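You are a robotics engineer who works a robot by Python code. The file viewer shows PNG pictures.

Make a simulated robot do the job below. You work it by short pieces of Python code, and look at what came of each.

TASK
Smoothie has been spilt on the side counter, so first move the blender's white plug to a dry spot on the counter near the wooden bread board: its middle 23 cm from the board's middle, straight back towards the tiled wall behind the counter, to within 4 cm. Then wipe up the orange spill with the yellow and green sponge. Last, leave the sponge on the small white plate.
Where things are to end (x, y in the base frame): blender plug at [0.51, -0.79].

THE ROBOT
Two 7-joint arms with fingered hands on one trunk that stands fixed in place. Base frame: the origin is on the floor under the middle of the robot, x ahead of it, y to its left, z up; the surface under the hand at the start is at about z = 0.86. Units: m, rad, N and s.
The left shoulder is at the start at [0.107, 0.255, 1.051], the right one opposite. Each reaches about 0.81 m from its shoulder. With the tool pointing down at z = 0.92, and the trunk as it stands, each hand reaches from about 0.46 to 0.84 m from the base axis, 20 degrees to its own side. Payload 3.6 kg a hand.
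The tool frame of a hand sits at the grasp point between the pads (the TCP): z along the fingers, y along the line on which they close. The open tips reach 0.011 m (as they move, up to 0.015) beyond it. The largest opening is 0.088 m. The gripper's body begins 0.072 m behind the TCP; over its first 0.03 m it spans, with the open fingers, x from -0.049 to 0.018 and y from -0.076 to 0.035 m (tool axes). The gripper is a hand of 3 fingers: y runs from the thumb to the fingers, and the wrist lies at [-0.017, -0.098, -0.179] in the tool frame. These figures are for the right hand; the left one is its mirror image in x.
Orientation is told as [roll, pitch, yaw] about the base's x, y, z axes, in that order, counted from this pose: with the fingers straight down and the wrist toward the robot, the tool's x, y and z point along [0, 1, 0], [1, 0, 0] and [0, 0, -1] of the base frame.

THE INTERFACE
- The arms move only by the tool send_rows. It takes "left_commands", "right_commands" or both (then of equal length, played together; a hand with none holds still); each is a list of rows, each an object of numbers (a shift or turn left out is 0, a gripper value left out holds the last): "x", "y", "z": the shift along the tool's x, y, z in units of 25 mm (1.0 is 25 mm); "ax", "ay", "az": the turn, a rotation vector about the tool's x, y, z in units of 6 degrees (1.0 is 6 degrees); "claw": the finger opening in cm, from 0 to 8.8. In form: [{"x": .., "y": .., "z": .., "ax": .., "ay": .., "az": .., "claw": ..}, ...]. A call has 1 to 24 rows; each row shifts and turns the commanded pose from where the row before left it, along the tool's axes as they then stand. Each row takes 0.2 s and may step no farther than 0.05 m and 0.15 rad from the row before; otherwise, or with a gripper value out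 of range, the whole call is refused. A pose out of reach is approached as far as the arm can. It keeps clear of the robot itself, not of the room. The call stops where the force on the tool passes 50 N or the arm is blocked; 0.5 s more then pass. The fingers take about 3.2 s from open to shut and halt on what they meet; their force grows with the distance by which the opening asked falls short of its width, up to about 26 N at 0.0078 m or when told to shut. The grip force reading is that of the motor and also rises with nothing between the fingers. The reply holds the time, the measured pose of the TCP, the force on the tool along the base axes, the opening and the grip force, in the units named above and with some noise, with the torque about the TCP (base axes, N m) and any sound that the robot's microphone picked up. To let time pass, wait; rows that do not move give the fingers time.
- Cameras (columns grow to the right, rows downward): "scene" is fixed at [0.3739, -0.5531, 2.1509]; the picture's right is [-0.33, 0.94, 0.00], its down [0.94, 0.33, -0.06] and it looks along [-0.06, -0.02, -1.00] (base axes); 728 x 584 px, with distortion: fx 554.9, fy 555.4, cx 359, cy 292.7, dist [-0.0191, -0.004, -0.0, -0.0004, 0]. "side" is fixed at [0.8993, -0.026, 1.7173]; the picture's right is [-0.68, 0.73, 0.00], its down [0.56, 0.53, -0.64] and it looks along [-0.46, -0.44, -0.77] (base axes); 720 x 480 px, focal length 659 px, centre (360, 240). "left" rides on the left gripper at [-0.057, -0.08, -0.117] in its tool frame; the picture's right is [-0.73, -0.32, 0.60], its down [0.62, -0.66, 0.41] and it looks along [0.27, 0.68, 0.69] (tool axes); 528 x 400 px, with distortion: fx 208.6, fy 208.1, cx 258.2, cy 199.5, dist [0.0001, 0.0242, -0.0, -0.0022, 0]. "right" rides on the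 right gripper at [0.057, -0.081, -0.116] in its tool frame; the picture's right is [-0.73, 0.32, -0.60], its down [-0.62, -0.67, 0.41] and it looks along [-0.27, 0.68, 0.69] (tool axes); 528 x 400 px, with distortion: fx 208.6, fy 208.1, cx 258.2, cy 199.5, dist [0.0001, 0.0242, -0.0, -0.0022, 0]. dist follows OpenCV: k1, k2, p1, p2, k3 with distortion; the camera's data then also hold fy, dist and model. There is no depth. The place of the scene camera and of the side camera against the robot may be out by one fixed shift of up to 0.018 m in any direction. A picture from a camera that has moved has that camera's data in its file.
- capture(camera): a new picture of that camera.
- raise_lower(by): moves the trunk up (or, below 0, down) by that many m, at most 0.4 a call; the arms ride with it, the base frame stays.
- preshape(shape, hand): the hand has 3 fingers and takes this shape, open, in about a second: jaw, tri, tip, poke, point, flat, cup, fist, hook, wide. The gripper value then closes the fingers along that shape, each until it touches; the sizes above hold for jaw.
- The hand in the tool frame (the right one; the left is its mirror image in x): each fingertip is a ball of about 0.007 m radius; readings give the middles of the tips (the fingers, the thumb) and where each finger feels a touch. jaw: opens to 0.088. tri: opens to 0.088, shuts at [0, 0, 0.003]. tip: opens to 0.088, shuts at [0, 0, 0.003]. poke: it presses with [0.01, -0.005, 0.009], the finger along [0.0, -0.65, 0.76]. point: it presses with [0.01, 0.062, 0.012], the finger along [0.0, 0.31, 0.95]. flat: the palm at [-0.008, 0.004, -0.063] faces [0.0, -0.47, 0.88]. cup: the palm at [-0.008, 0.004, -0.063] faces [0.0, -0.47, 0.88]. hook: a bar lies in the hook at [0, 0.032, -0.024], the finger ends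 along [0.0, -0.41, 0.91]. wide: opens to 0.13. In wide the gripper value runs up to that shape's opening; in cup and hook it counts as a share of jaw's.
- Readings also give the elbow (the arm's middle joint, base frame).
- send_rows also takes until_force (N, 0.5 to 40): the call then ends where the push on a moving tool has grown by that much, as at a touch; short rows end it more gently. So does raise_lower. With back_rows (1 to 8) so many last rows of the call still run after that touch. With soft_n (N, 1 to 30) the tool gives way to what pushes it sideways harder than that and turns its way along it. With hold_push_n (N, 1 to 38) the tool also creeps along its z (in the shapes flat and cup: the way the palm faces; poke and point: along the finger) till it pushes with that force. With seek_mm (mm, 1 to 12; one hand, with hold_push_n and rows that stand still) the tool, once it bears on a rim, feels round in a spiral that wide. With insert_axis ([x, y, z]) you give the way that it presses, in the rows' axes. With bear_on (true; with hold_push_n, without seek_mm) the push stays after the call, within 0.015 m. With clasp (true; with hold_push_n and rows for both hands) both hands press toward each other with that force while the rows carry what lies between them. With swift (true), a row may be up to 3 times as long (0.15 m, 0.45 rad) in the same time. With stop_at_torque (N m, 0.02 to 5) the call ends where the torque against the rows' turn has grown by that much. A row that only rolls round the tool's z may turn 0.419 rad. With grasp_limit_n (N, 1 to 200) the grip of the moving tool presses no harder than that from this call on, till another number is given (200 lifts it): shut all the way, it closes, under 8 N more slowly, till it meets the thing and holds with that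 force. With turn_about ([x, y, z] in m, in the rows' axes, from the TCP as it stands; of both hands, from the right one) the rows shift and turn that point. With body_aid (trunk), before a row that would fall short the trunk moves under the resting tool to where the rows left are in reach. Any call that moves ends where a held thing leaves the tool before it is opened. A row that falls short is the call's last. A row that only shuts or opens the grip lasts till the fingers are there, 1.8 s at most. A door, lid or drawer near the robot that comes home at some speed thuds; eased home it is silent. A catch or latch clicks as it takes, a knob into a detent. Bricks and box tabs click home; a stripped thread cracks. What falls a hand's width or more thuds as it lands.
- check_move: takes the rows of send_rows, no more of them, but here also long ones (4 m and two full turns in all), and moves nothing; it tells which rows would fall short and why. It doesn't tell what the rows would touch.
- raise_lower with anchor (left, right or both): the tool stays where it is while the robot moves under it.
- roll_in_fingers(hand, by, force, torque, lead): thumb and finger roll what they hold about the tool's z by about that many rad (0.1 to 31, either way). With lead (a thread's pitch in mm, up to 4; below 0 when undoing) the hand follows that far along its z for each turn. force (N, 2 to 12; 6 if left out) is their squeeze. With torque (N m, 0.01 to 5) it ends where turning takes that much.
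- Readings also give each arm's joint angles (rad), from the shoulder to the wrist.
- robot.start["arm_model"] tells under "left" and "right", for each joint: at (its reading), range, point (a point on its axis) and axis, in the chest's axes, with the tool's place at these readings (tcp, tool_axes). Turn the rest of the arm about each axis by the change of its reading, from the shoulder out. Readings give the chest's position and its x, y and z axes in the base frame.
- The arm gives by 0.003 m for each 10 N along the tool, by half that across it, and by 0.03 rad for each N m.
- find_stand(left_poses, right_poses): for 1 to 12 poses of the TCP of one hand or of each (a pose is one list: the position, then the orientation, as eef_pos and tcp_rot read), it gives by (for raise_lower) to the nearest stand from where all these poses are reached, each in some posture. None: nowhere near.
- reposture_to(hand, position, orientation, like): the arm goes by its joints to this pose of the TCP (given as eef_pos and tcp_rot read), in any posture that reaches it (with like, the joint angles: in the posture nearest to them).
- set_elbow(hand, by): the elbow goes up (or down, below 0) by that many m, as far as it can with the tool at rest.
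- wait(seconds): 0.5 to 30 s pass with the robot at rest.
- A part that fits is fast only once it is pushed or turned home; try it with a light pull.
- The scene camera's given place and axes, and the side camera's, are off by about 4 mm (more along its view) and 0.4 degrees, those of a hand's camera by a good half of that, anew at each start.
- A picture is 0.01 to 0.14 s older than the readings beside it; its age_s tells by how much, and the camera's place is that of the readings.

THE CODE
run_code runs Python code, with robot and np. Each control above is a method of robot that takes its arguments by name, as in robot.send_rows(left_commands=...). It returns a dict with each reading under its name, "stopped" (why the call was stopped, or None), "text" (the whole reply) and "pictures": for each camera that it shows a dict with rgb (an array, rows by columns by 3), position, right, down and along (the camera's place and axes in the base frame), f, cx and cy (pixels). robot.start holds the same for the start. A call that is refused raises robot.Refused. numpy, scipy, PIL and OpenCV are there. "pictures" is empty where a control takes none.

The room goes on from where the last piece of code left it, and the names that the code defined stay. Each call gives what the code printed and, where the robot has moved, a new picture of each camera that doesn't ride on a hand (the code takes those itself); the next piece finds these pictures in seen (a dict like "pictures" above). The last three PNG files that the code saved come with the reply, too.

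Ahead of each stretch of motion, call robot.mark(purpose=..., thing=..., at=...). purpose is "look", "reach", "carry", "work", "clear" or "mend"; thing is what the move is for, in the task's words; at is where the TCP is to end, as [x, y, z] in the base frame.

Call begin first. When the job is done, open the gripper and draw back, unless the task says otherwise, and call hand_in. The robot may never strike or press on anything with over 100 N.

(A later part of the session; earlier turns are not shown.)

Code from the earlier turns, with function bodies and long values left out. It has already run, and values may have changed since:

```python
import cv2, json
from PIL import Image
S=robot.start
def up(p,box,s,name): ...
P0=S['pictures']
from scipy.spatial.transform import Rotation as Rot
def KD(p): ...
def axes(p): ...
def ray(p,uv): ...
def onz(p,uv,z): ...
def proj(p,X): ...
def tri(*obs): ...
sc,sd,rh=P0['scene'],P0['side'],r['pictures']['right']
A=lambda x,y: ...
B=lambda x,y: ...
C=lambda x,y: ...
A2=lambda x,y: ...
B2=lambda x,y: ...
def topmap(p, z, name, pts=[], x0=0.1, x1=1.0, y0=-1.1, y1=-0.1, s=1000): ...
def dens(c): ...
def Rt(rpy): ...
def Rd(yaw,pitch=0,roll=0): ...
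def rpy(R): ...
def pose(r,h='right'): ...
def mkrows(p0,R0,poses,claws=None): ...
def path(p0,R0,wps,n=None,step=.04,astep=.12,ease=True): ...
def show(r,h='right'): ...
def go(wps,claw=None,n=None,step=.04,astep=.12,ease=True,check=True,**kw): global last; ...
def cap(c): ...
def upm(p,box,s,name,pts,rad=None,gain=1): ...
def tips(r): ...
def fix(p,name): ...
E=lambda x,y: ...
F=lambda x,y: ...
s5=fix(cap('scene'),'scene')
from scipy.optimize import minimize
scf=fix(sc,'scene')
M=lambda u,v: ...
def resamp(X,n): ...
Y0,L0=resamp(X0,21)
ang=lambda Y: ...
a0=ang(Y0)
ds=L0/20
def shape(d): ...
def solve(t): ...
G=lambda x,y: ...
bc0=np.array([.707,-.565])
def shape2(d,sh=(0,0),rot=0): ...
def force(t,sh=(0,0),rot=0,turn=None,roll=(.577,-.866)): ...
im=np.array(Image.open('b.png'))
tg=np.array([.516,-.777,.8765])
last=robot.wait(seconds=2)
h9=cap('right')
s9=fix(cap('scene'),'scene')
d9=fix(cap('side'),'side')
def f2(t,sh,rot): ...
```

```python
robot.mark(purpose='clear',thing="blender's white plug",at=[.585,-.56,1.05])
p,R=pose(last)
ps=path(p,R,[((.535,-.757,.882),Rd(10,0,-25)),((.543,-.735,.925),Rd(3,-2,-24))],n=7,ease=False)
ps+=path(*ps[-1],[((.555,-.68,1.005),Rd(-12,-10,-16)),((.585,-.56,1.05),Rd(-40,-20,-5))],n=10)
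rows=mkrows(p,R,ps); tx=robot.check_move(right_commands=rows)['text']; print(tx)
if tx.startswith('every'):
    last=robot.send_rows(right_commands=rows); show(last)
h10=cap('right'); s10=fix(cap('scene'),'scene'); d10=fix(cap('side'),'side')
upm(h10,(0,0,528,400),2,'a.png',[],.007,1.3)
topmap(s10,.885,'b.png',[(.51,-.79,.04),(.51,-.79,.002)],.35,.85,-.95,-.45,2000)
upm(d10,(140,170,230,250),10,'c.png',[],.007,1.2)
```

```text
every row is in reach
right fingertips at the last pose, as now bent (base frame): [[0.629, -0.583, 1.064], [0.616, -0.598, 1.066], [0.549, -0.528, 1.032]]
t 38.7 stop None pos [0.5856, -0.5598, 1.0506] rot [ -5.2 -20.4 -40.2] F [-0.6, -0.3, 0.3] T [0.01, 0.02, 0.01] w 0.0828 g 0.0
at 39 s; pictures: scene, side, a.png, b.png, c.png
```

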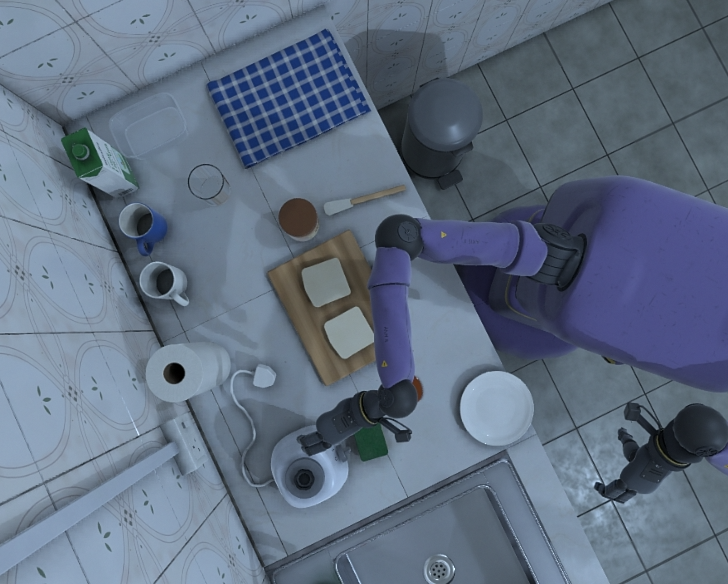

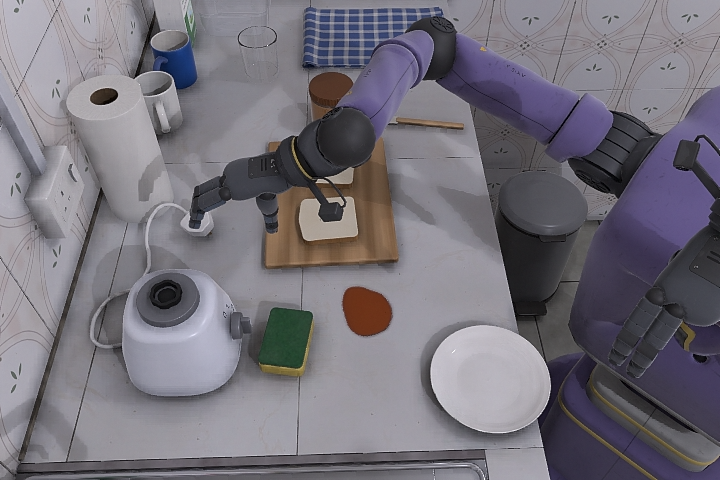

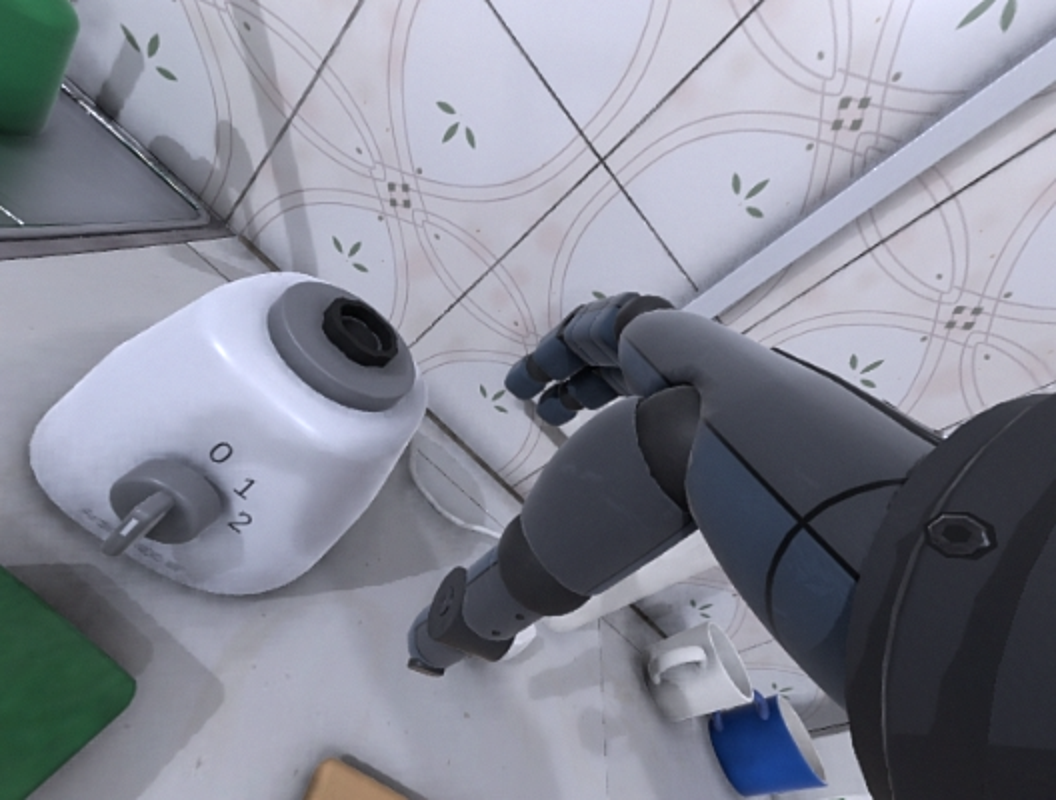

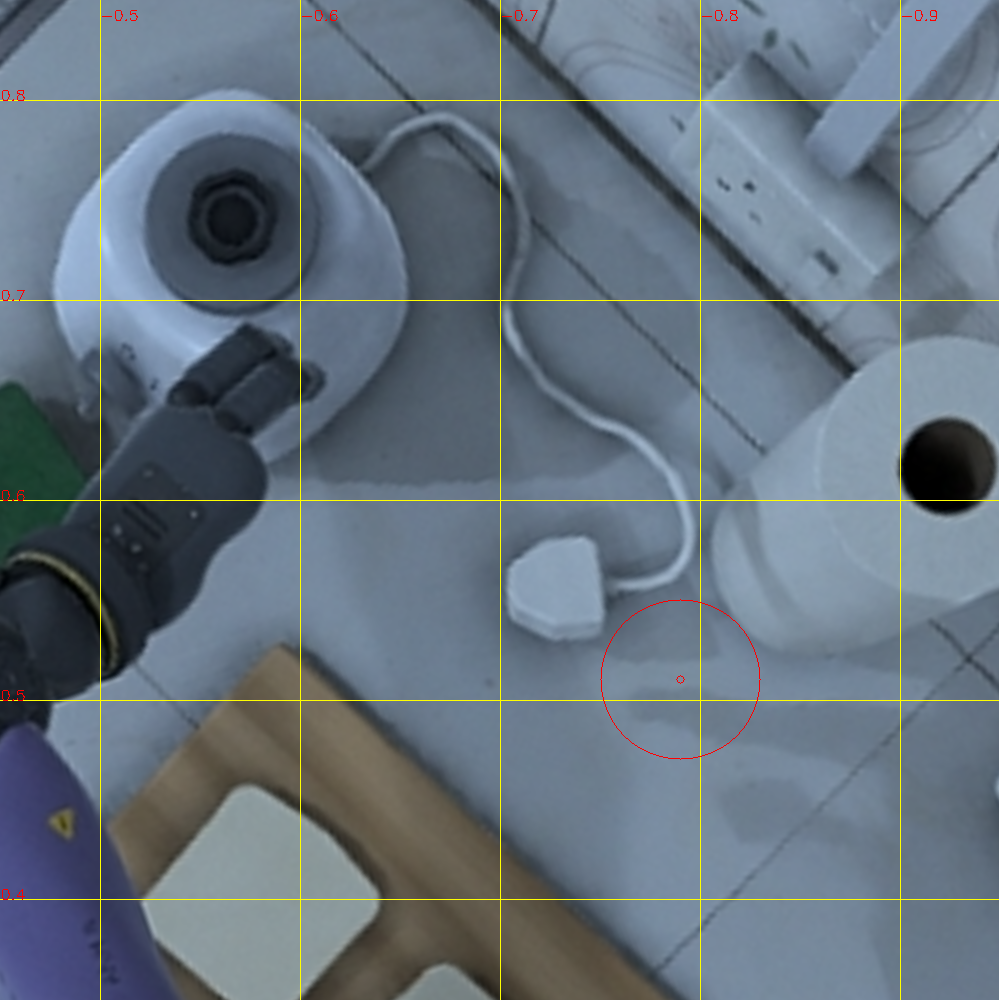

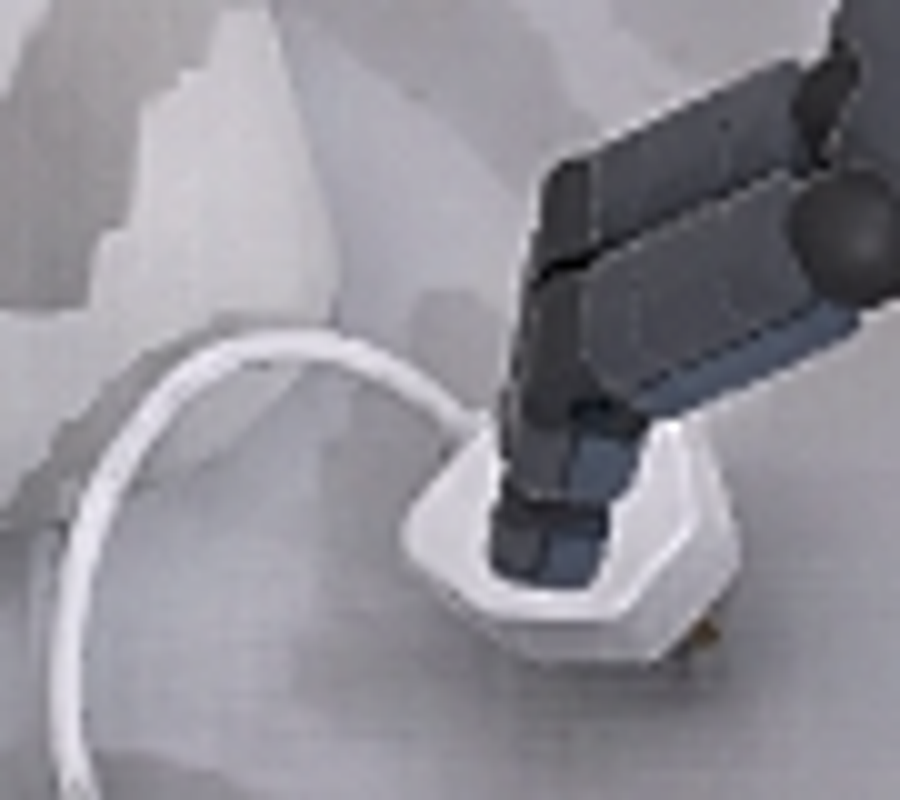

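```python
print('now',f2((.556,-.729),(0,0),0)[:3])
for t in [(.51,-.772),(.50,-.772),(.518,-.765)]:
  for a,dd in [(205,.035),(225,.035),(215,.028)]:
    sh=dd*np.array([np.cos(np.radians(a)),np.sin(np.radians(a))])
    print(t,a,dd,' | '.join('%d: F%s turn%d gap%.3f'%((rot,)+(lambda q:(q[0].round(),q[1],q[2]))(f2(t,sh,np.radians(rot)))) for rot in [-22,-16,-10]))
U=np.array([.729,-.684,0]);U/=np.linalg.norm(U);V=np.array([-U[1],U[0],0]);Z=np.array([0,0,1.])
sdf=fix(sd,'side')
print(tri((scf,A(658,715)),(sdf,B(318,370)),(h10,C(364,330))))
def ring(c,w,z,n=3.2,rot=0):
    t=np.linspace(0,2*np.pi,60);x=w*np.sign(np.cos(t))*abs(np.cos(t))**(2/n);y=w*np.sign(np.sin(t))*abs(np.sin(t))**(2/n)
    Q=Rot.from_euler('z',rot,degrees=True).as_matrix()
    return [np.array([c[0],c[1],z])+Q@(a*U+b*V) for a,b in zip(x,y)]
cb=(.707,-.565)
pts=ring(cb,.080,.865)+ring(cb,.075,.91)+ring(cb,.060,.97)
upm(h10,(0,110,260,320),4,'a.png',pts); upm(sdf,(100,250,280,410),5,'b.png',pts); upm(scf,(255,410,375,520),8,'c.png',pts)
```

```text
now (array([42.2975, 15.4586]), np.float64(39.17875450219676), np.float64(0.016672314461124473))
(0.51, -0.772) 205 0.035 -22: F[-17.  17.] turn21 gap-0.014 | -16: F[ 7. 19.] turn32 gap-0.014 | -10: F[33. 23.] turn43 gap-0.015
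(0.51, -0.772) 225 0.035 -22: F[-9. 18.] turn21 gap-0.015 | -16: F[16. 19.] turn32 gap-0.016 | -10: F[43. 22.] turn43 gap-0.016
(0.51, -0.772) 215 0.028 -22: F[-4. 19.] turn27 gap-0.015 | -16: F[21. 22.] turn38 gap-0.015 | -10: F[49. 26.] turn48 gap-0.015
(0.5, -0.772) 205 0.035 -22: F[-2. 20.] turn28 gap-0.010 | -16: F[24. 22.] turn39 gap-0.010 | -10: F[52. 27.] turn50 gap-0.010
(0.5, -0.772) 225 0.035 -22: F[ 7. 20.] turn29 gap-0.011 | -16: F[33. 21.] turn39 gap-0.011 | -10: F[63. 25.] turn50 gap-0.011
(0.5, -0.772) 215 0.028 -22: F[12. 22.] turn34 gap-0.010 | -16: F[39. 25.] turn45 gap-0.010 | -10: F[71. 30.] turn55 gap-0.009
(0.518, -0.765) 205 0.035 -22: F[-31.  15.] turn12 gap-0.010 | -16: F[-7. 16.] turn23 gap-0.012 | -10: F[17. 18.] turn35 gap-0.013
(0.518, -0.765) 225 0.035 -22: F[-22.  16.] turn12 gap-0.011 | -16: F[ 1. 16.] turn24 gap-0.013 | -10: F[26. 17.] turn35 gap-0.014
(0.518, -0.765) 215 0.028 -22: F[-18.  17.] turn17 gap-0.012 | -16: F[ 6. 18.] turn29 gap-0.012 | -10: F[32. 20.] turn40 gap-0.013
(array([ 0.7068, -0.565 ,  0.9998]), [0.0007, 0.001, 0.0016])
at 39 s; pictures: a.png, b.png, c.png
```

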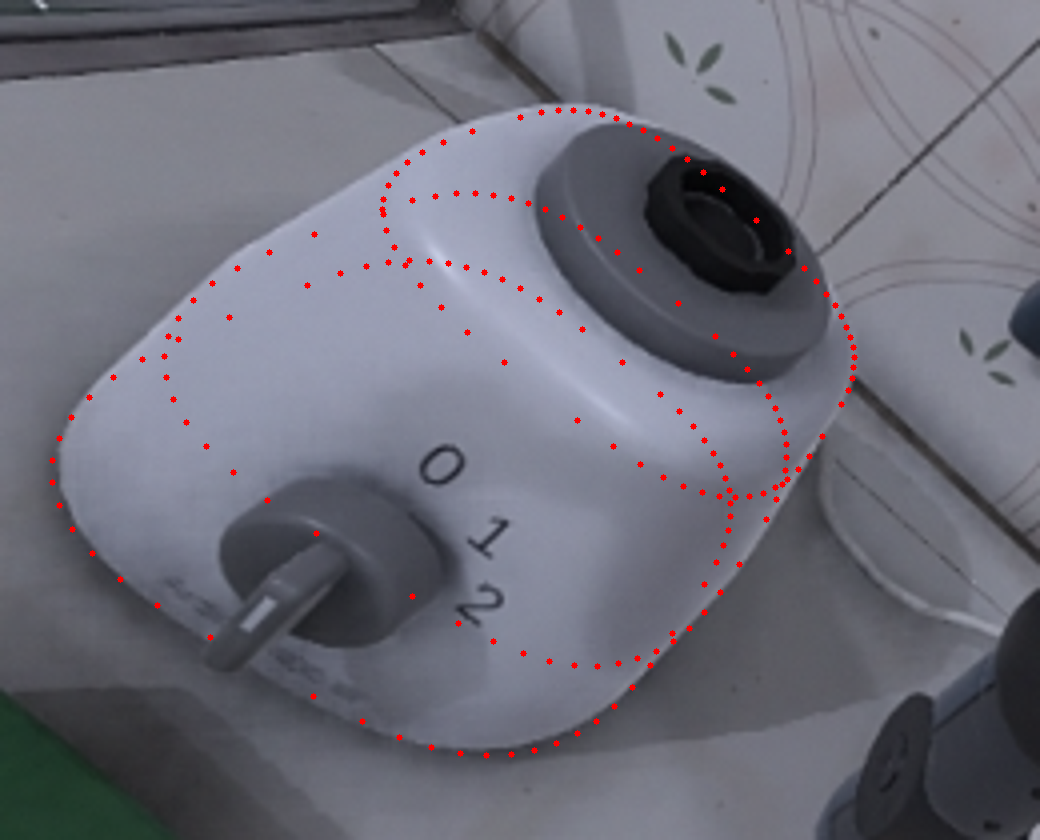

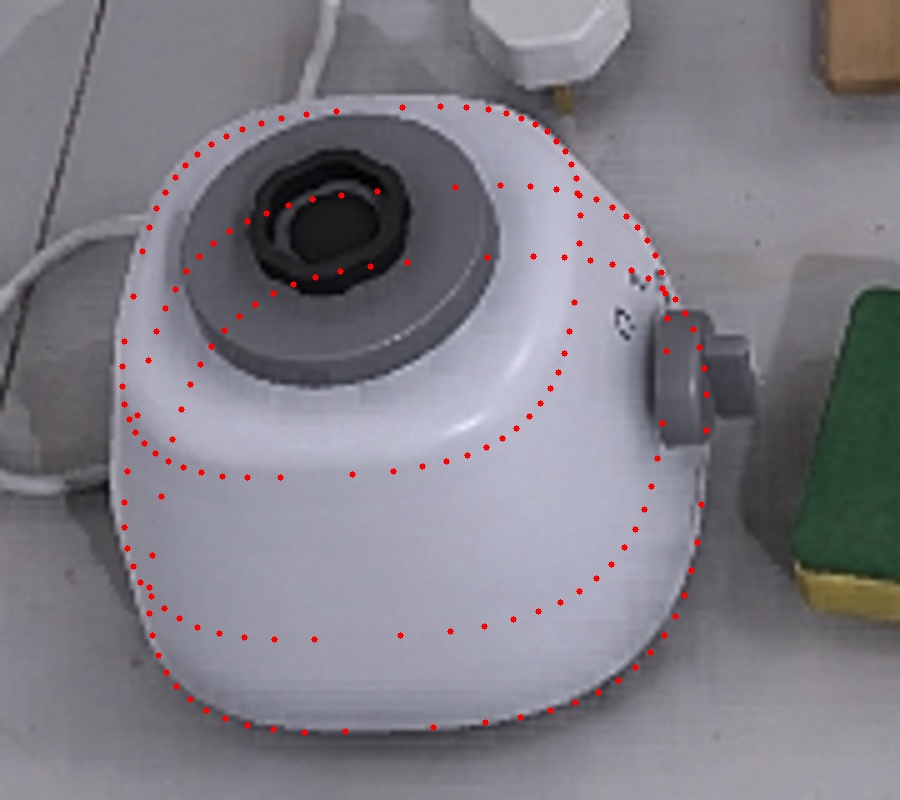

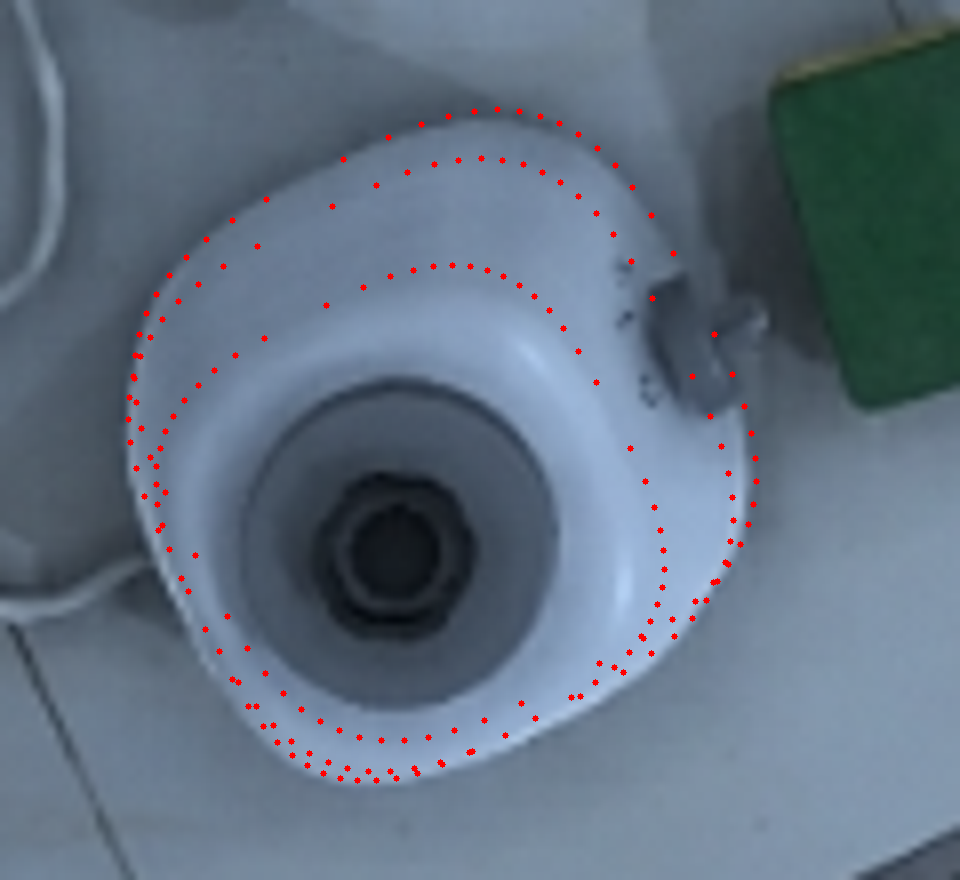

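```python
from scipy.spatial import cKDTree
def blender_pts(c,rot):
    P=[]
    for z in np.arange(.86,.981,.005):
        w=np.interp(z,[.865,.91,.97,.981],[.08,.075,.061,.052]); t=np.linspace(0,2*np.pi,120)
        rr=w/(abs(np.cos(t))**3.2+abs(np.sin(t))**3.2)**(1/3.2); P+=[(a,b,z) for a,b in zip(rr*np.cos(t),rr*np.sin(t))]
    for rr,z in [(.042,.992),(.02,1.0)]: P+=[(rr*np.cos(t),rr*np.sin(t),z) for t in np.linspace(0,6.28,40)]
    for t in np.linspace(0,6.28,20): P+=[(-.09,.022*np.cos(t),.915+.022*np.sin(t)),(-.105,.004*np.cos(t),.917+.02*np.sin(t))]
    P=np.array(P);Q=Rot.from_euler('z',rot,degrees=True).as_matrix()
    return (P@np.array([U,V,Z]))@Q.T+[c[0],c[1],0]
sph=[((-.017,-.098,-.179),.04),((-.017,-.06,-.14),.036),((-.013,-.03,-.11),.032),((-.008,0,-.08),.026),((0,.022,-.062),.018),((.057,-.081,-.116),.02),((.02,-.03,-.08),.015),((.033,-.015,-.05),.012),((.01,.04,-.03),.01),((-.01,.01,-.02),.012)]
SP=np.array([s for s,_ in sph]);SR=np.array([q for _,q in sph]);tipP=np.array([.01,-.005,.009])
cb=np.array([.707,-.565,0]); c0=cb+.034*U+.081*V+.915*Z
push=-.044*V+.012*U
T0=cKDTree(blender_pts(cb,0));T1=cKDTree(blender_pts(cb-.033*V-.005*U,-16))
res=[]
for yaw in range(-80,30,10):
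  for pitch in range(-70,20,10):
    for roll in range(-90,10,10):
        R=Rd(yaw,pitch,roll);X=c0+.012*V+(SP-tipP)@R.T
        reach=np.linalg.norm(X[0]-[.108,-.256,1.051])
        if reach>.592: continue
        X=c0+(SP-tipP)@R.T
        cl=min((T0.query(X)[0]-SR).min(),(T1.query(X+push)[0]-SR).min(),(X[:,2]-SR-.885).min())
        cl2=min((T0.query(X)[0]-SR)[:8].min(),(T1.query(X+push)[0]-SR)[:8].min())
        al=(R@[0,-.65,.76])@(-V)
        res.append((round(cl2,3),round(cl,3),round(al,2),yaw,pitch,roll,round(reach,3)))
res.sort(reverse=True)
for q in res[:15]: print(*q)
print(c0)
```

```text
0.021 -0.009 0.75 -10 -30 -60 0.589
0.02 0.018 0.87 0 -10 -60 0.588
0.02 -0.005 0.93 0 -10 -70 0.592
0.02 -0.017 0.88 0 -20 -70 0.584
0.018 -0.029 0.82 0 -30 -70 0.58
0.016 0.016 0.8 0 -10 -50 0.588
0.016 0.012 0.73 -10 -20 -50 0.588
0.014 -0.005 0.61 -20 -40 -50 0.592
0.014 -0.022 0.69 -10 -40 -60 0.586
0.013 0.013 0.73 0 -10 -40 0.591
0.013 0.004 0.81 0 -20 -60 0.574
0.012 0.012 0.91 10 0 -60 0.586
0.012 -0.04 0.75 0 -40 -70 0.581
0.012 -0.06 0.94 10 -20 -90 0.585
0.011 0.005 0.5 -20 -20 -30 0.592
[ 0.7872 -0.5292  0.915 ]
at 39 s; pictures: none, as the robot has not moved
```

```python
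print('bottle',tri((rh,C(540,225)),(P0['left'],C(705,108))),'tap',tri((rh,C(527,182)),(P0['left'],C(633,135))))
Rb=Rd(0,-10,-55)
pre=c0+.012*V-Rb@tipP; print(pre)
wps=[((.68,-.475,1.02),Rd(-20,-15,-32)),((.765,-.485,.95),Rd(-4,-11,-50)),(pre,Rb)]
p,R=pose(last); ps=path(p,R,wps,step=.03)
SP2=np.vstack([SP,tipP]);SR2=np.r_[SR,.008]
print([round((T0.query(q+SP2@Q.T)[0]-SR2).min(),3) for q,Q in ps])
tx=robot.check_move(right_commands=mkrows(p,R,ps+[(pre-.012*V+push,Rb)]))['text'];print(tx)
if tx.startswith('every'):
    robot.mark(purpose='mend',thing='blender',at=list(pre))
    last=robot.preshape(shape='poke',hand='right'); show(last); print(last['right_fingertips'])
    go(wps,step=.03)
h11=cap('right'); s11=fix(cap('scene'),'scene'); d11=fix(cap('side'),'side')
upm(h11,(0,0,528,400),2,'a.png',tips(last),.007,1.3)
upm(s11,(230,390,430,560),5,'b.png',tips(last),.007,1.3); upm(d11,(80,250,380,480),3,'c.png',tips(last),.007,1.2)
```

```text
bottle (array([ 0.9844, -0.4247,  0.8709]), [0.0003, 0.0003]) tap (array([ 1.0908, -0.356 ,  0.861 ]), [0.0001, 0.0001])
[ 0.798  -0.5188  0.929 ]
[np.float64(0.071), np.float64(0.066), np.float64(0.061), np.float64(0.054), np.float64(0.044), np.float64(0.031), np.float64(0.016), np.float64(0.014), np.float64(0.017), np.float64(0.019), np.float64(0.014), np.float64(0.012)]
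right hand would fall short: row 11, 12 (row 11: joint 1, 2 at its end (1 is at the shoulder); short by 0.021 m and 0.035 rad; another posture of the arm reaches the last pose; with body_aid the robot looks for a place from which the rows are in reach)
right fingertips at the last pose, as now bent (base frame): [[0.82, -0.563, 0.928], [0.818, -0.574, 0.944], [0.718, -0.567, 0.92]]
at 39 s; pictures: scene, side, a.png, b.png, c.png
```

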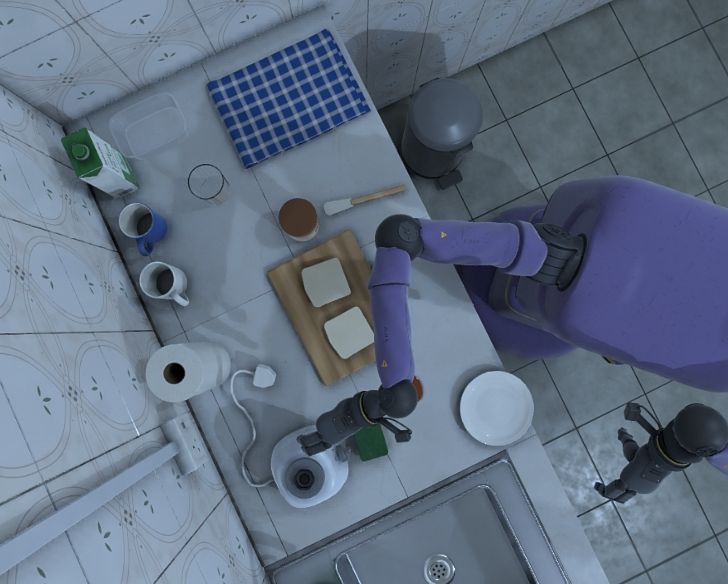

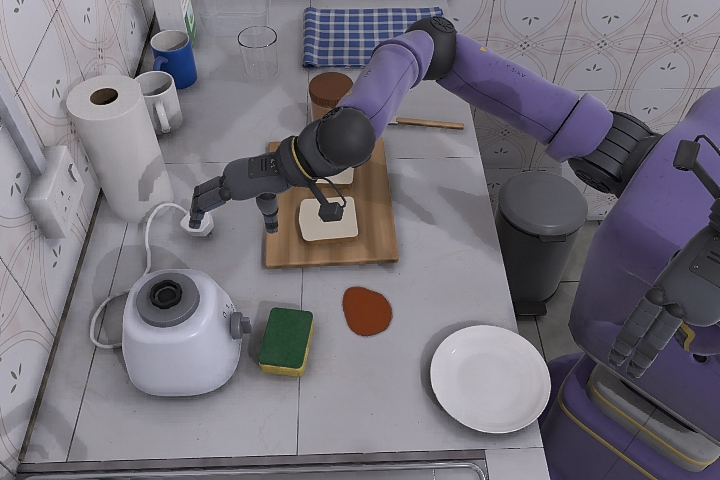

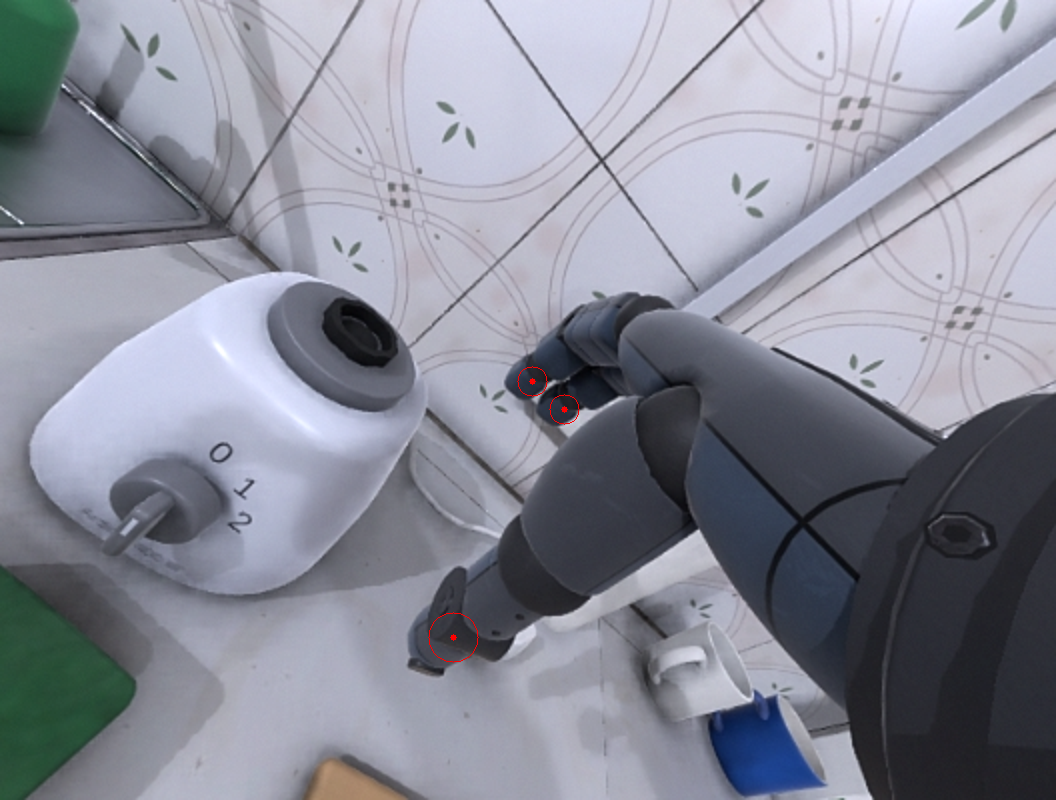

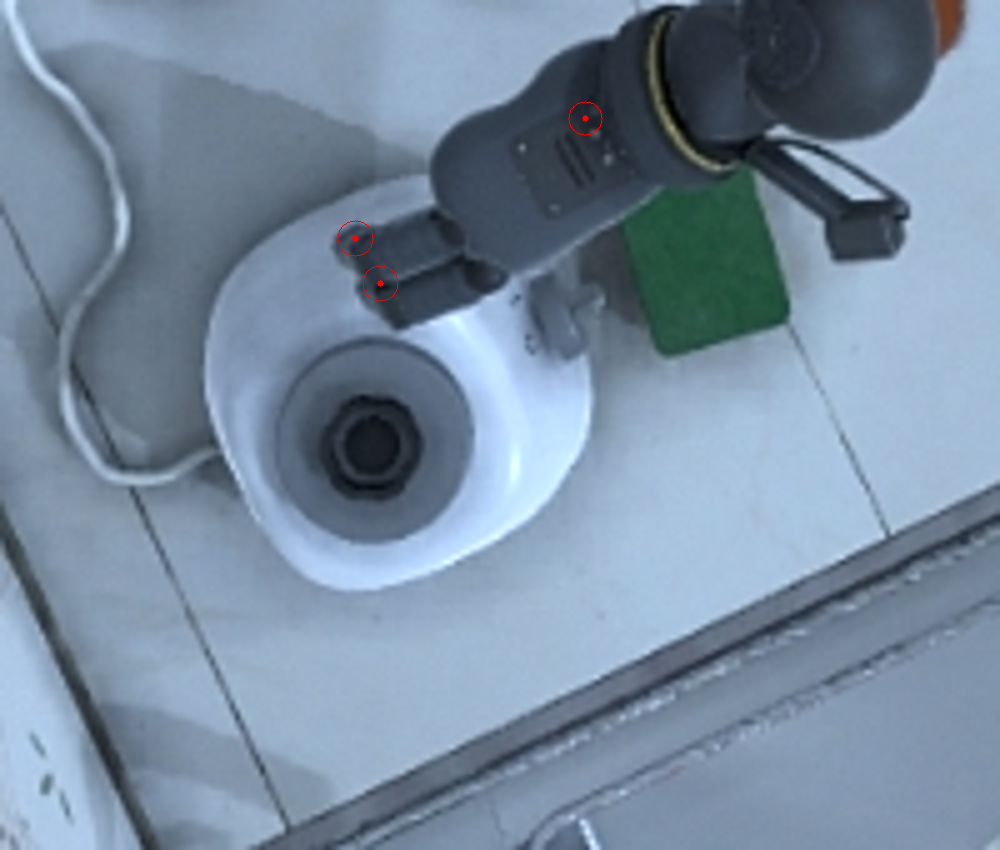

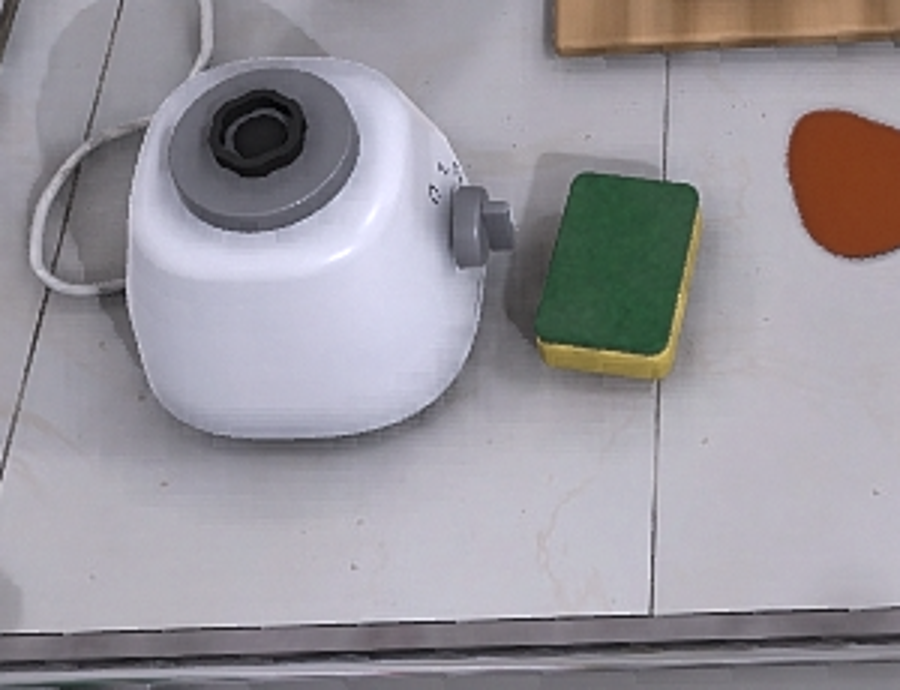

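```python
AM=S['arm_model']['right']
def fk(q,r=None,full=False):
    r=r or last
    Tm=np.eye(4);pts=[]
    for i in range(7):
        a=np.array(AM['axis'][i]);a/=np.linalg.norm(a);c=np.array(AM['point'][i]);pts.append(Tm[:3,:3]@c+Tm[:3,3])
        Q=Rot.from_rotvec(a*(q[i]-AM['at'][i])).as_matrix();Ti=np.eye(4);Ti[:3,:3]=Q;Ti[:3,3]=c-Q@c;Tm=Tm@Ti
    Cx=np.array(r['chest axes']).T;cp=np.array(r['chest position'])
    p=cp+Cx@(Tm[:3,:3]@AM['tcp']+Tm[:3,3]);R=Cx@Tm[:3,:3]@np.array(AM['tool_axes']).T
    return (p,R,[cp+Cx@x for x in pts]) if full else (p,R)
print(last['right_joint angles'],fk(last['right_joint angles'])[0],last['right_eef_pos'],last['right_elbow'])
p,R=pose(last)
cands=[]
for cu,cz in [(.03,.92),(.024,.92)]:
  c=cb+cu*U+.079*V+cz*Z
  for yaw in range(-30,20,5):
    for pitch in range(-35,5,5):
      for roll in range(-70,-20,10):
        Rr=Rd(yaw,pitch,roll);X=c+(SP-tipP)@Rr.T
        reach=np.linalg.norm(X[0]+.01*V-[.108,-.256,1.051])
        cl=min((T0.query(X)[0]-SR).min(),(T1.query(X+push)[0]-SR).min(),(X[:,2]-SR-.885).min())
        if cl>.006 and reach<.585: cands.append((round(cl,3),round(reach,3),cu,yaw,pitch,roll))
cands.sort(reverse=True)
for cl,reach,cu,yaw,pitch,roll in cands[:45]:
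    Rr=Rd(yaw,pitch,roll);pre=cb+cu*U+.089*V+.92*Z-Rr@tipP
    tx=robot.check_move(right_commands=mkrows(p,R,[((.68,-.475,1.02),Rd(-20,-15,-32)),(pre,Rr),(pre-.01*V+push,Rr)]))['text']
    print(cl,reach,cu,yaw,pitch,roll,tx[:tx.find('\n')][:130])
```

```text
[-0.37, 1.897, 0.826, 1.735, 0.93, -1.335, 1.136] [ 0.5832 -0.5581  1.0549] [0.5856, -0.5598, 1.0506] [0.1893, -0.5415, 1.1398]
0.017 0.582 0.03 0 -10 -60 right hand would fall short: row 2 (row 2: joint 1, 2 at its end (1 is at the shoulder); short by 0.02 m and 0.07 rad; another pos
0.015 0.584 0.024 5 0 -60 right hand would fall short: row 2 (row 2: joint 1, 2 at its end (1 is at the shoulder); short by 0.018 m and 0.07 rad; another po
0.015 0.58 0.03 5 -5 -60 right hand would fall short: row 2 (row 2: joint 1, 2 at its end (1 is at the shoulder); short by 0.011 m and 0.035 rad; another p
0.015 0.577 0.024 0 -10 -60 right hand would fall short: row 2 (row 2: joint 1, 2 at its end (1 is at the shoulder); short by 0.014 m and 0.052 rad; another p
0.014 0.582 0.03 0 -10 -50 right hand would fall short: row 2 (row 2: joint 1, 2 at its end (1 is at the shoulder); short by 0.009 m and 0.017 rad; another p
0.014 0.58 0.024 5 -5 -50 every row is in reach
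0.014 0.575 0.03 0 -15 -60 right hand would fall short: row 2 (row 2: joint 1, 2 at its end (1 is at the shoulder); short by 0.013 m and 0.035 rad; another p
0.014 0.575 0.024 5 -5 -60 right hand would fall short: row 2 (row 2: joint 1, 2 at its end (1 is at the shoulder); short by 0.006 m and 0.017 rad; another p
0.014 0.572 0.03 5 -10 -60 every row is in reach
0.013 0.581 0.024 5 0 -70 right hand would fall short: row 2, 3 (row 2: joint 1, 2 at its end (1 is at the shoulder); short by 0.025 m and 0.122 rad; anothe
0.013 0.581 0.024 -5 -15 -60 right hand would fall short: row 2, 3 (row 2: joint 1, 2 at its end (1 is at the shoulder); short by 0.024 m and 0.087 rad; anothe
0.013 0.57 0.024 0 -15 -60 right hand would fall short: row 2 (row 2: joint 1, 2 at its end (1 is at the shoulder); short by 0.007 m and 0.017 rad; another p
0.013 0.567 0.024 5 -10 -60 every row is in reach
0.012 0.581 0.03 -5 -15 -50 right hand would fall short: row 2 (row 2: joint 1, 2 at its end (1 is at the shoulder); short by 0.013 m and 0.035 rad; another p
0.012 0.577 0.024 0 -10 -50 every row is in reach
0.012 0.575 0.03 5 -10 -50 every row is in reach
0.012 0.572 0.03 0 -15 -50 every row is in reach
0.012 0.569 0.024 5 -10 -50 every row is in reach
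0.012 0.565 0.03 5 -15 -60 every row is in reach
0.012 0.56 0.024 5 -15 -60 every row is in reach
0.011 0.584 0.024 10 0 -50 every row is in reach
0.01 0.583 0.03 -10 -20 -50 right hand would fall short: row 2 (row 2: joint 1, 2 at its end (1 is at the shoulder); short by 0.021 m and 0.035 rad; another p
0.01 0.581 0.024 0 -10 -40 every row is in reach
0.01 0.58 0.03 10 0 -60 right hand would fall short: row 2 (row 2: joint 1, 2 at its end (1 is at the shoulder); short by 0.006 m and 0.017 rad; another p
0.01 0.576 0.024 -5 -15 -50 right hand would fall short: row 2 (row 2: joint 1, 2 at its end (1 is at the shoulder); short by 0.008 m and 0.017 rad; another p
0.01 0.575 0.024 10 0 -60 every row is in reach
0.01 0.573 0.03 -5 -20 -50 right hand would fall short: row 2 (row 2: joint 1, 2 at its end (1 is at the shoulder); short by 0.004 m and 0.0 rad; another pos
0.01 0.567 0.024 0 -15 -50 every row is in reach
0.009 0.58 0.03 -5 -15 -40 every row is in reach
0.009 0.58 0.03 -5 -20 -60 right hand would fall short: row 2, 3 (row 2: joint 1, 2 at its end (1 is at the shoulder); short by 0.023 m and 0.07 rad; another
0.009 0.578 0.03 10 -5 -50 every row is in reach
0.009 0.575 0.024 -5 -20 -60 right hand would fall short: row 2 (row 2: joint 1, 2 at its end (1 is at the shoulder); short by 0.019 m and 0.07 rad; another po
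0.009 0.574 0.03 0 -15 -40 every row is in reach
0.009 0.573 0.024 10 -5 -50 every row is in reach
0.009 0.571 0.03 10 -5 -60 every row is in reach
0.009 0.569 0.03 0 -20 -60 right hand would fall short: row 2 (row 2: joint 1, 2 at its end (1 is at the shoulder); short by 0.007 m and 0.017 rad; another p
0.009 0.566 0.024 10 -5 -60 every row is in reach
0.009 0.565 0.03 5 -15 -50 every row is in reach
0.009 0.564 0.03 0 -20 -50 every row is in reach
0.009 0.563 0.03 10 -10 -60 every row is in reach
0.009 0.563 0.024 0 -20 -60 every row is in reach
0.009 0.56 0.024 5 -15 -50 every row is in reach
0.009 0.559 0.03 5 -20 -60 every row is in reach
0.009 0.554 0.024 5 -20 -60 every row is in reach
0.008 0.577 0.024 -10 -20 -50 right hand would fall short: row 2 (row 2: joint 1, 2 at its end (1 is at the shoulder); short by 0.016 m and 0.035 rad; another p
at 39 s; pictures: scene, side
```

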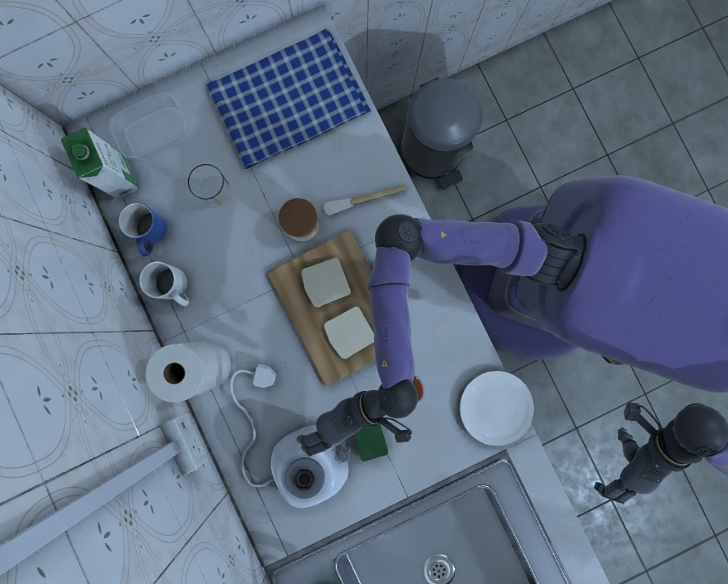

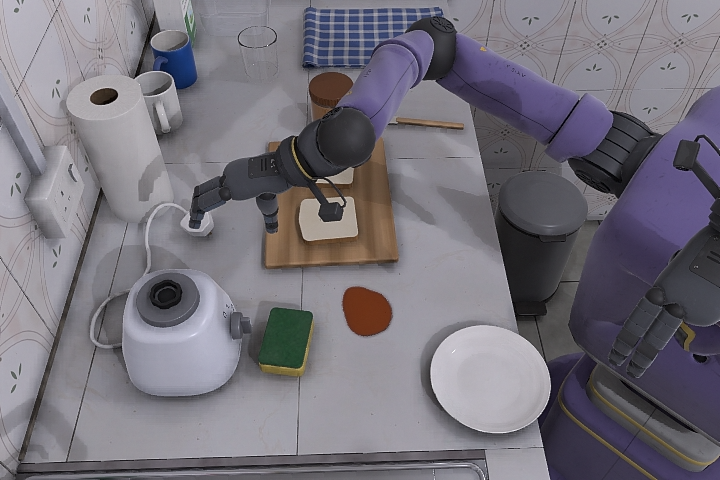

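```python
Rb=Rd(5,-12,-55)
pre=cb+.03*U+.089*V+.92*Z-Rb@tipP; print(pre)
wps=[((.68,-.475,1.02),Rd(-18,-15,-32)),((.762,-.49,.955),Rd(1,-12,-50)),(pre,Rb)]
p,R=pose(last); ps=path(p,R,wps,step=.03)
print([float(round((T0.query(q+SP2@Q.T)[0]-SR2).min(),3)) for q,Q in ps])
tx=robot.check_move(right_commands=mkrows(p,R,ps+[(pre-.01*V+push,Rb)]))['text'];print(tx)
if tx.startswith('every'):
    robot.mark(purpose='mend',thing='blender',at=list(pre))
    last=robot.preshape(shape='poke',hand='right'); show(last); print(last['right_fingertips'])
    tp=np.array(last['right_fingertips'])
    cl=[float(round((T0.query(q+tp@Q.T)[0]-.008).min(),3)) for q,Q in ps];print(cl)
    if min(cl)>.003: go(wps,step=.03)
h11=cap('right'); s11=fix(cap('scene'),'scene'); d11=fix(cap('side'),'side')
upm(h11,(0,0,528,400),2,'a.png',tips(last),.007,1.3)
upm(s11,(230,390,430,560),5,'b.png',tips(last),.007,1.3); upm(d11,(80,250,380,480),3,'c.png',tips(last),.007,1.2)
```

```text
[ 0.7917 -0.5188  0.9341]
[0.072, 0.067, 0.062, 0.055, 0.046, 0.033, 0.018, 0.012, 0.013, 0.014, 0.011, 0.009]
every row is in reach
right fingertips at the last pose, as now bent (base frame): [[0.815, -0.557, 0.935], [0.813, -0.568, 0.951], [0.714, -0.57, 0.923]]
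t 40.3 stop None pos [0.5855, -0.5597, 1.0506] rot [ -5.2 -20.4 -40.2] F [0.3, -0.1, -0.1] T [0.01, 0.02, 0.05] w 0.0003 g 0.1
[[0.0106, 0.0019, 0.0053], [-0.0102, 0.0022, 0.0051], [0.0279, 0.0436, -0.0359]]
[0.073, 0.068, 0.062, 0.056, 0.047, 0.036, 0.02, 0.01, 0.011, 0.015, 0.013, 0.012]
t 43.3 stop None pos [0.7919, -0.5169, 0.9331] rot [-54.7 -11.9   5. ] F [-0.4, 0.8, 0.3] T [0.01, -0.03, 0.03] w 0.0003 g 0.1
at 43 s; pictures: scene, side, a.png, b.png, c.png
```

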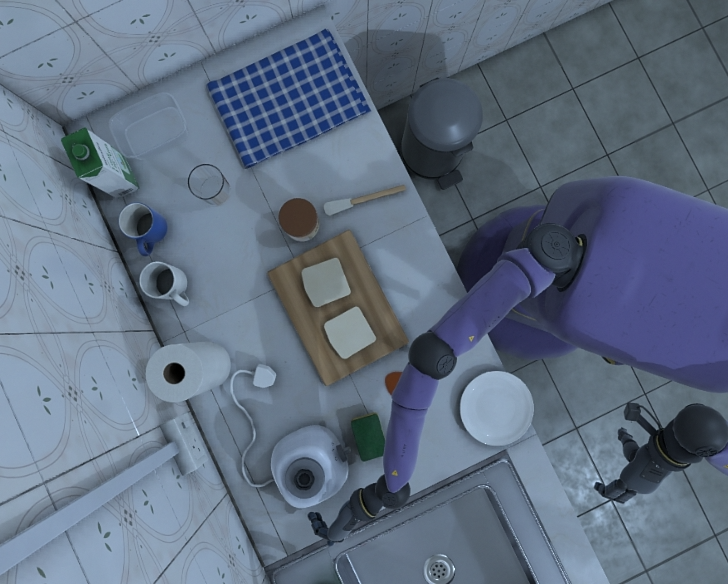

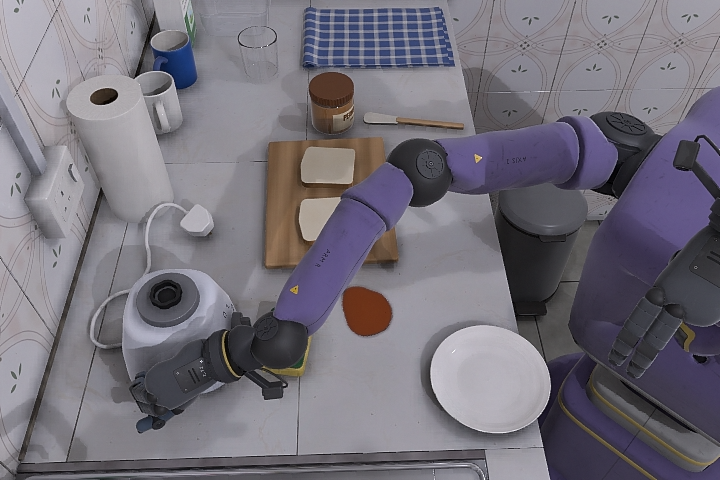

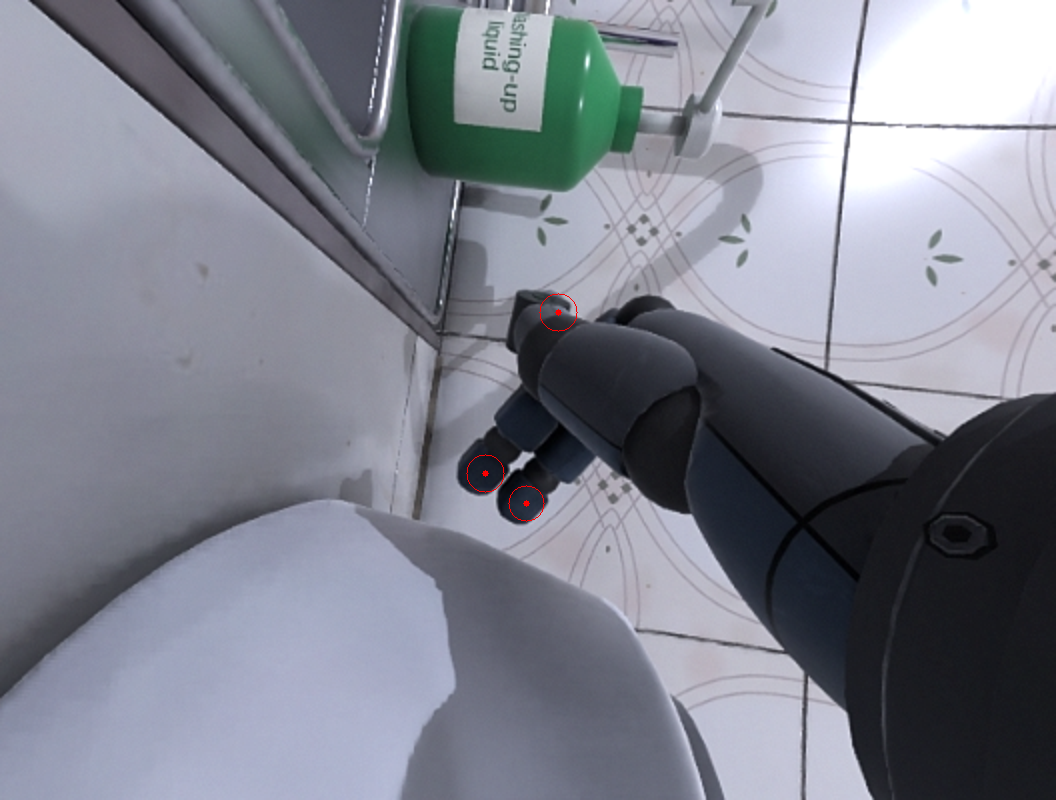

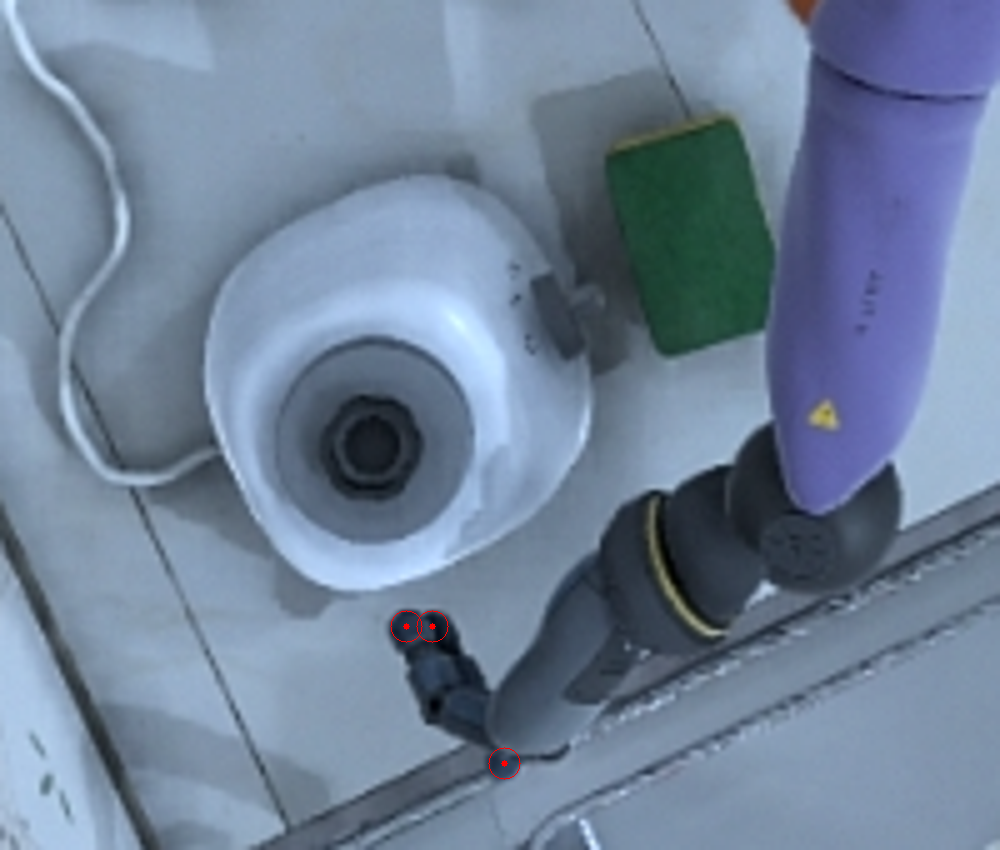

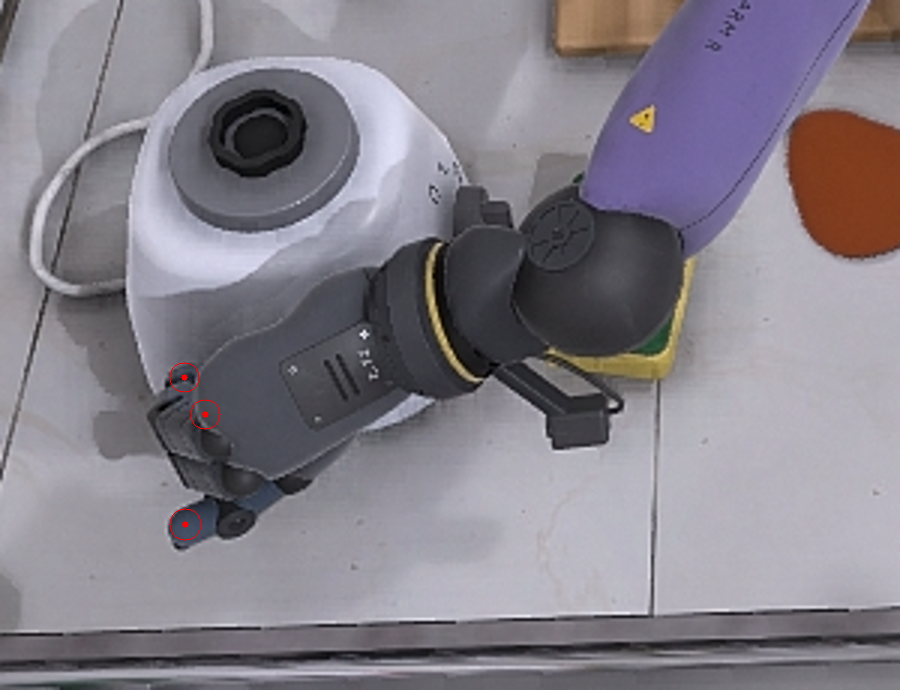

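```python
p,R=pose(last)
tg=p-.040*V+.006*U-.004*Z
robot.mark(purpose='mend',thing='blender',at=list(tg))
go([(p-.012*V-.004*Z,Rb),(tg,Rb)],n=9,ease=False,until_force=20)
print(last.get('right_touch'),last['right_fingertips'])
h12=cap('right'); s12=fix(cap('scene'),'scene'); d12=fix(cap('side'),'side')
upm(h12,(0,0,528,400),2,'a.png',tips(last),.007,1.3)
upm(s12,(200,340,420,540),5,'b.png',tips(last),.007,1.3); upm(d12,(70,180,330,440),4,'c.png',tips(last),.007,1.2)
```

```text
t 45.6 stop None pos [0.771, -0.5467, 0.9305] rot [-55.1 -12.1   5.5] F [8.1, 2.9, 0.7] T [0.0, 0.01, 0.05] w 0.0003 g 0.0
[None, [-0.0099, 0.0004, 0.0065], None] [[0.01, 0.0035, 0.0042], [-0.0108, 0.0035, 0.0051], [0.027, 0.0441, -0.0366]]
at 46 s; pictures: scene, side, a.png, b.png, c.png
```

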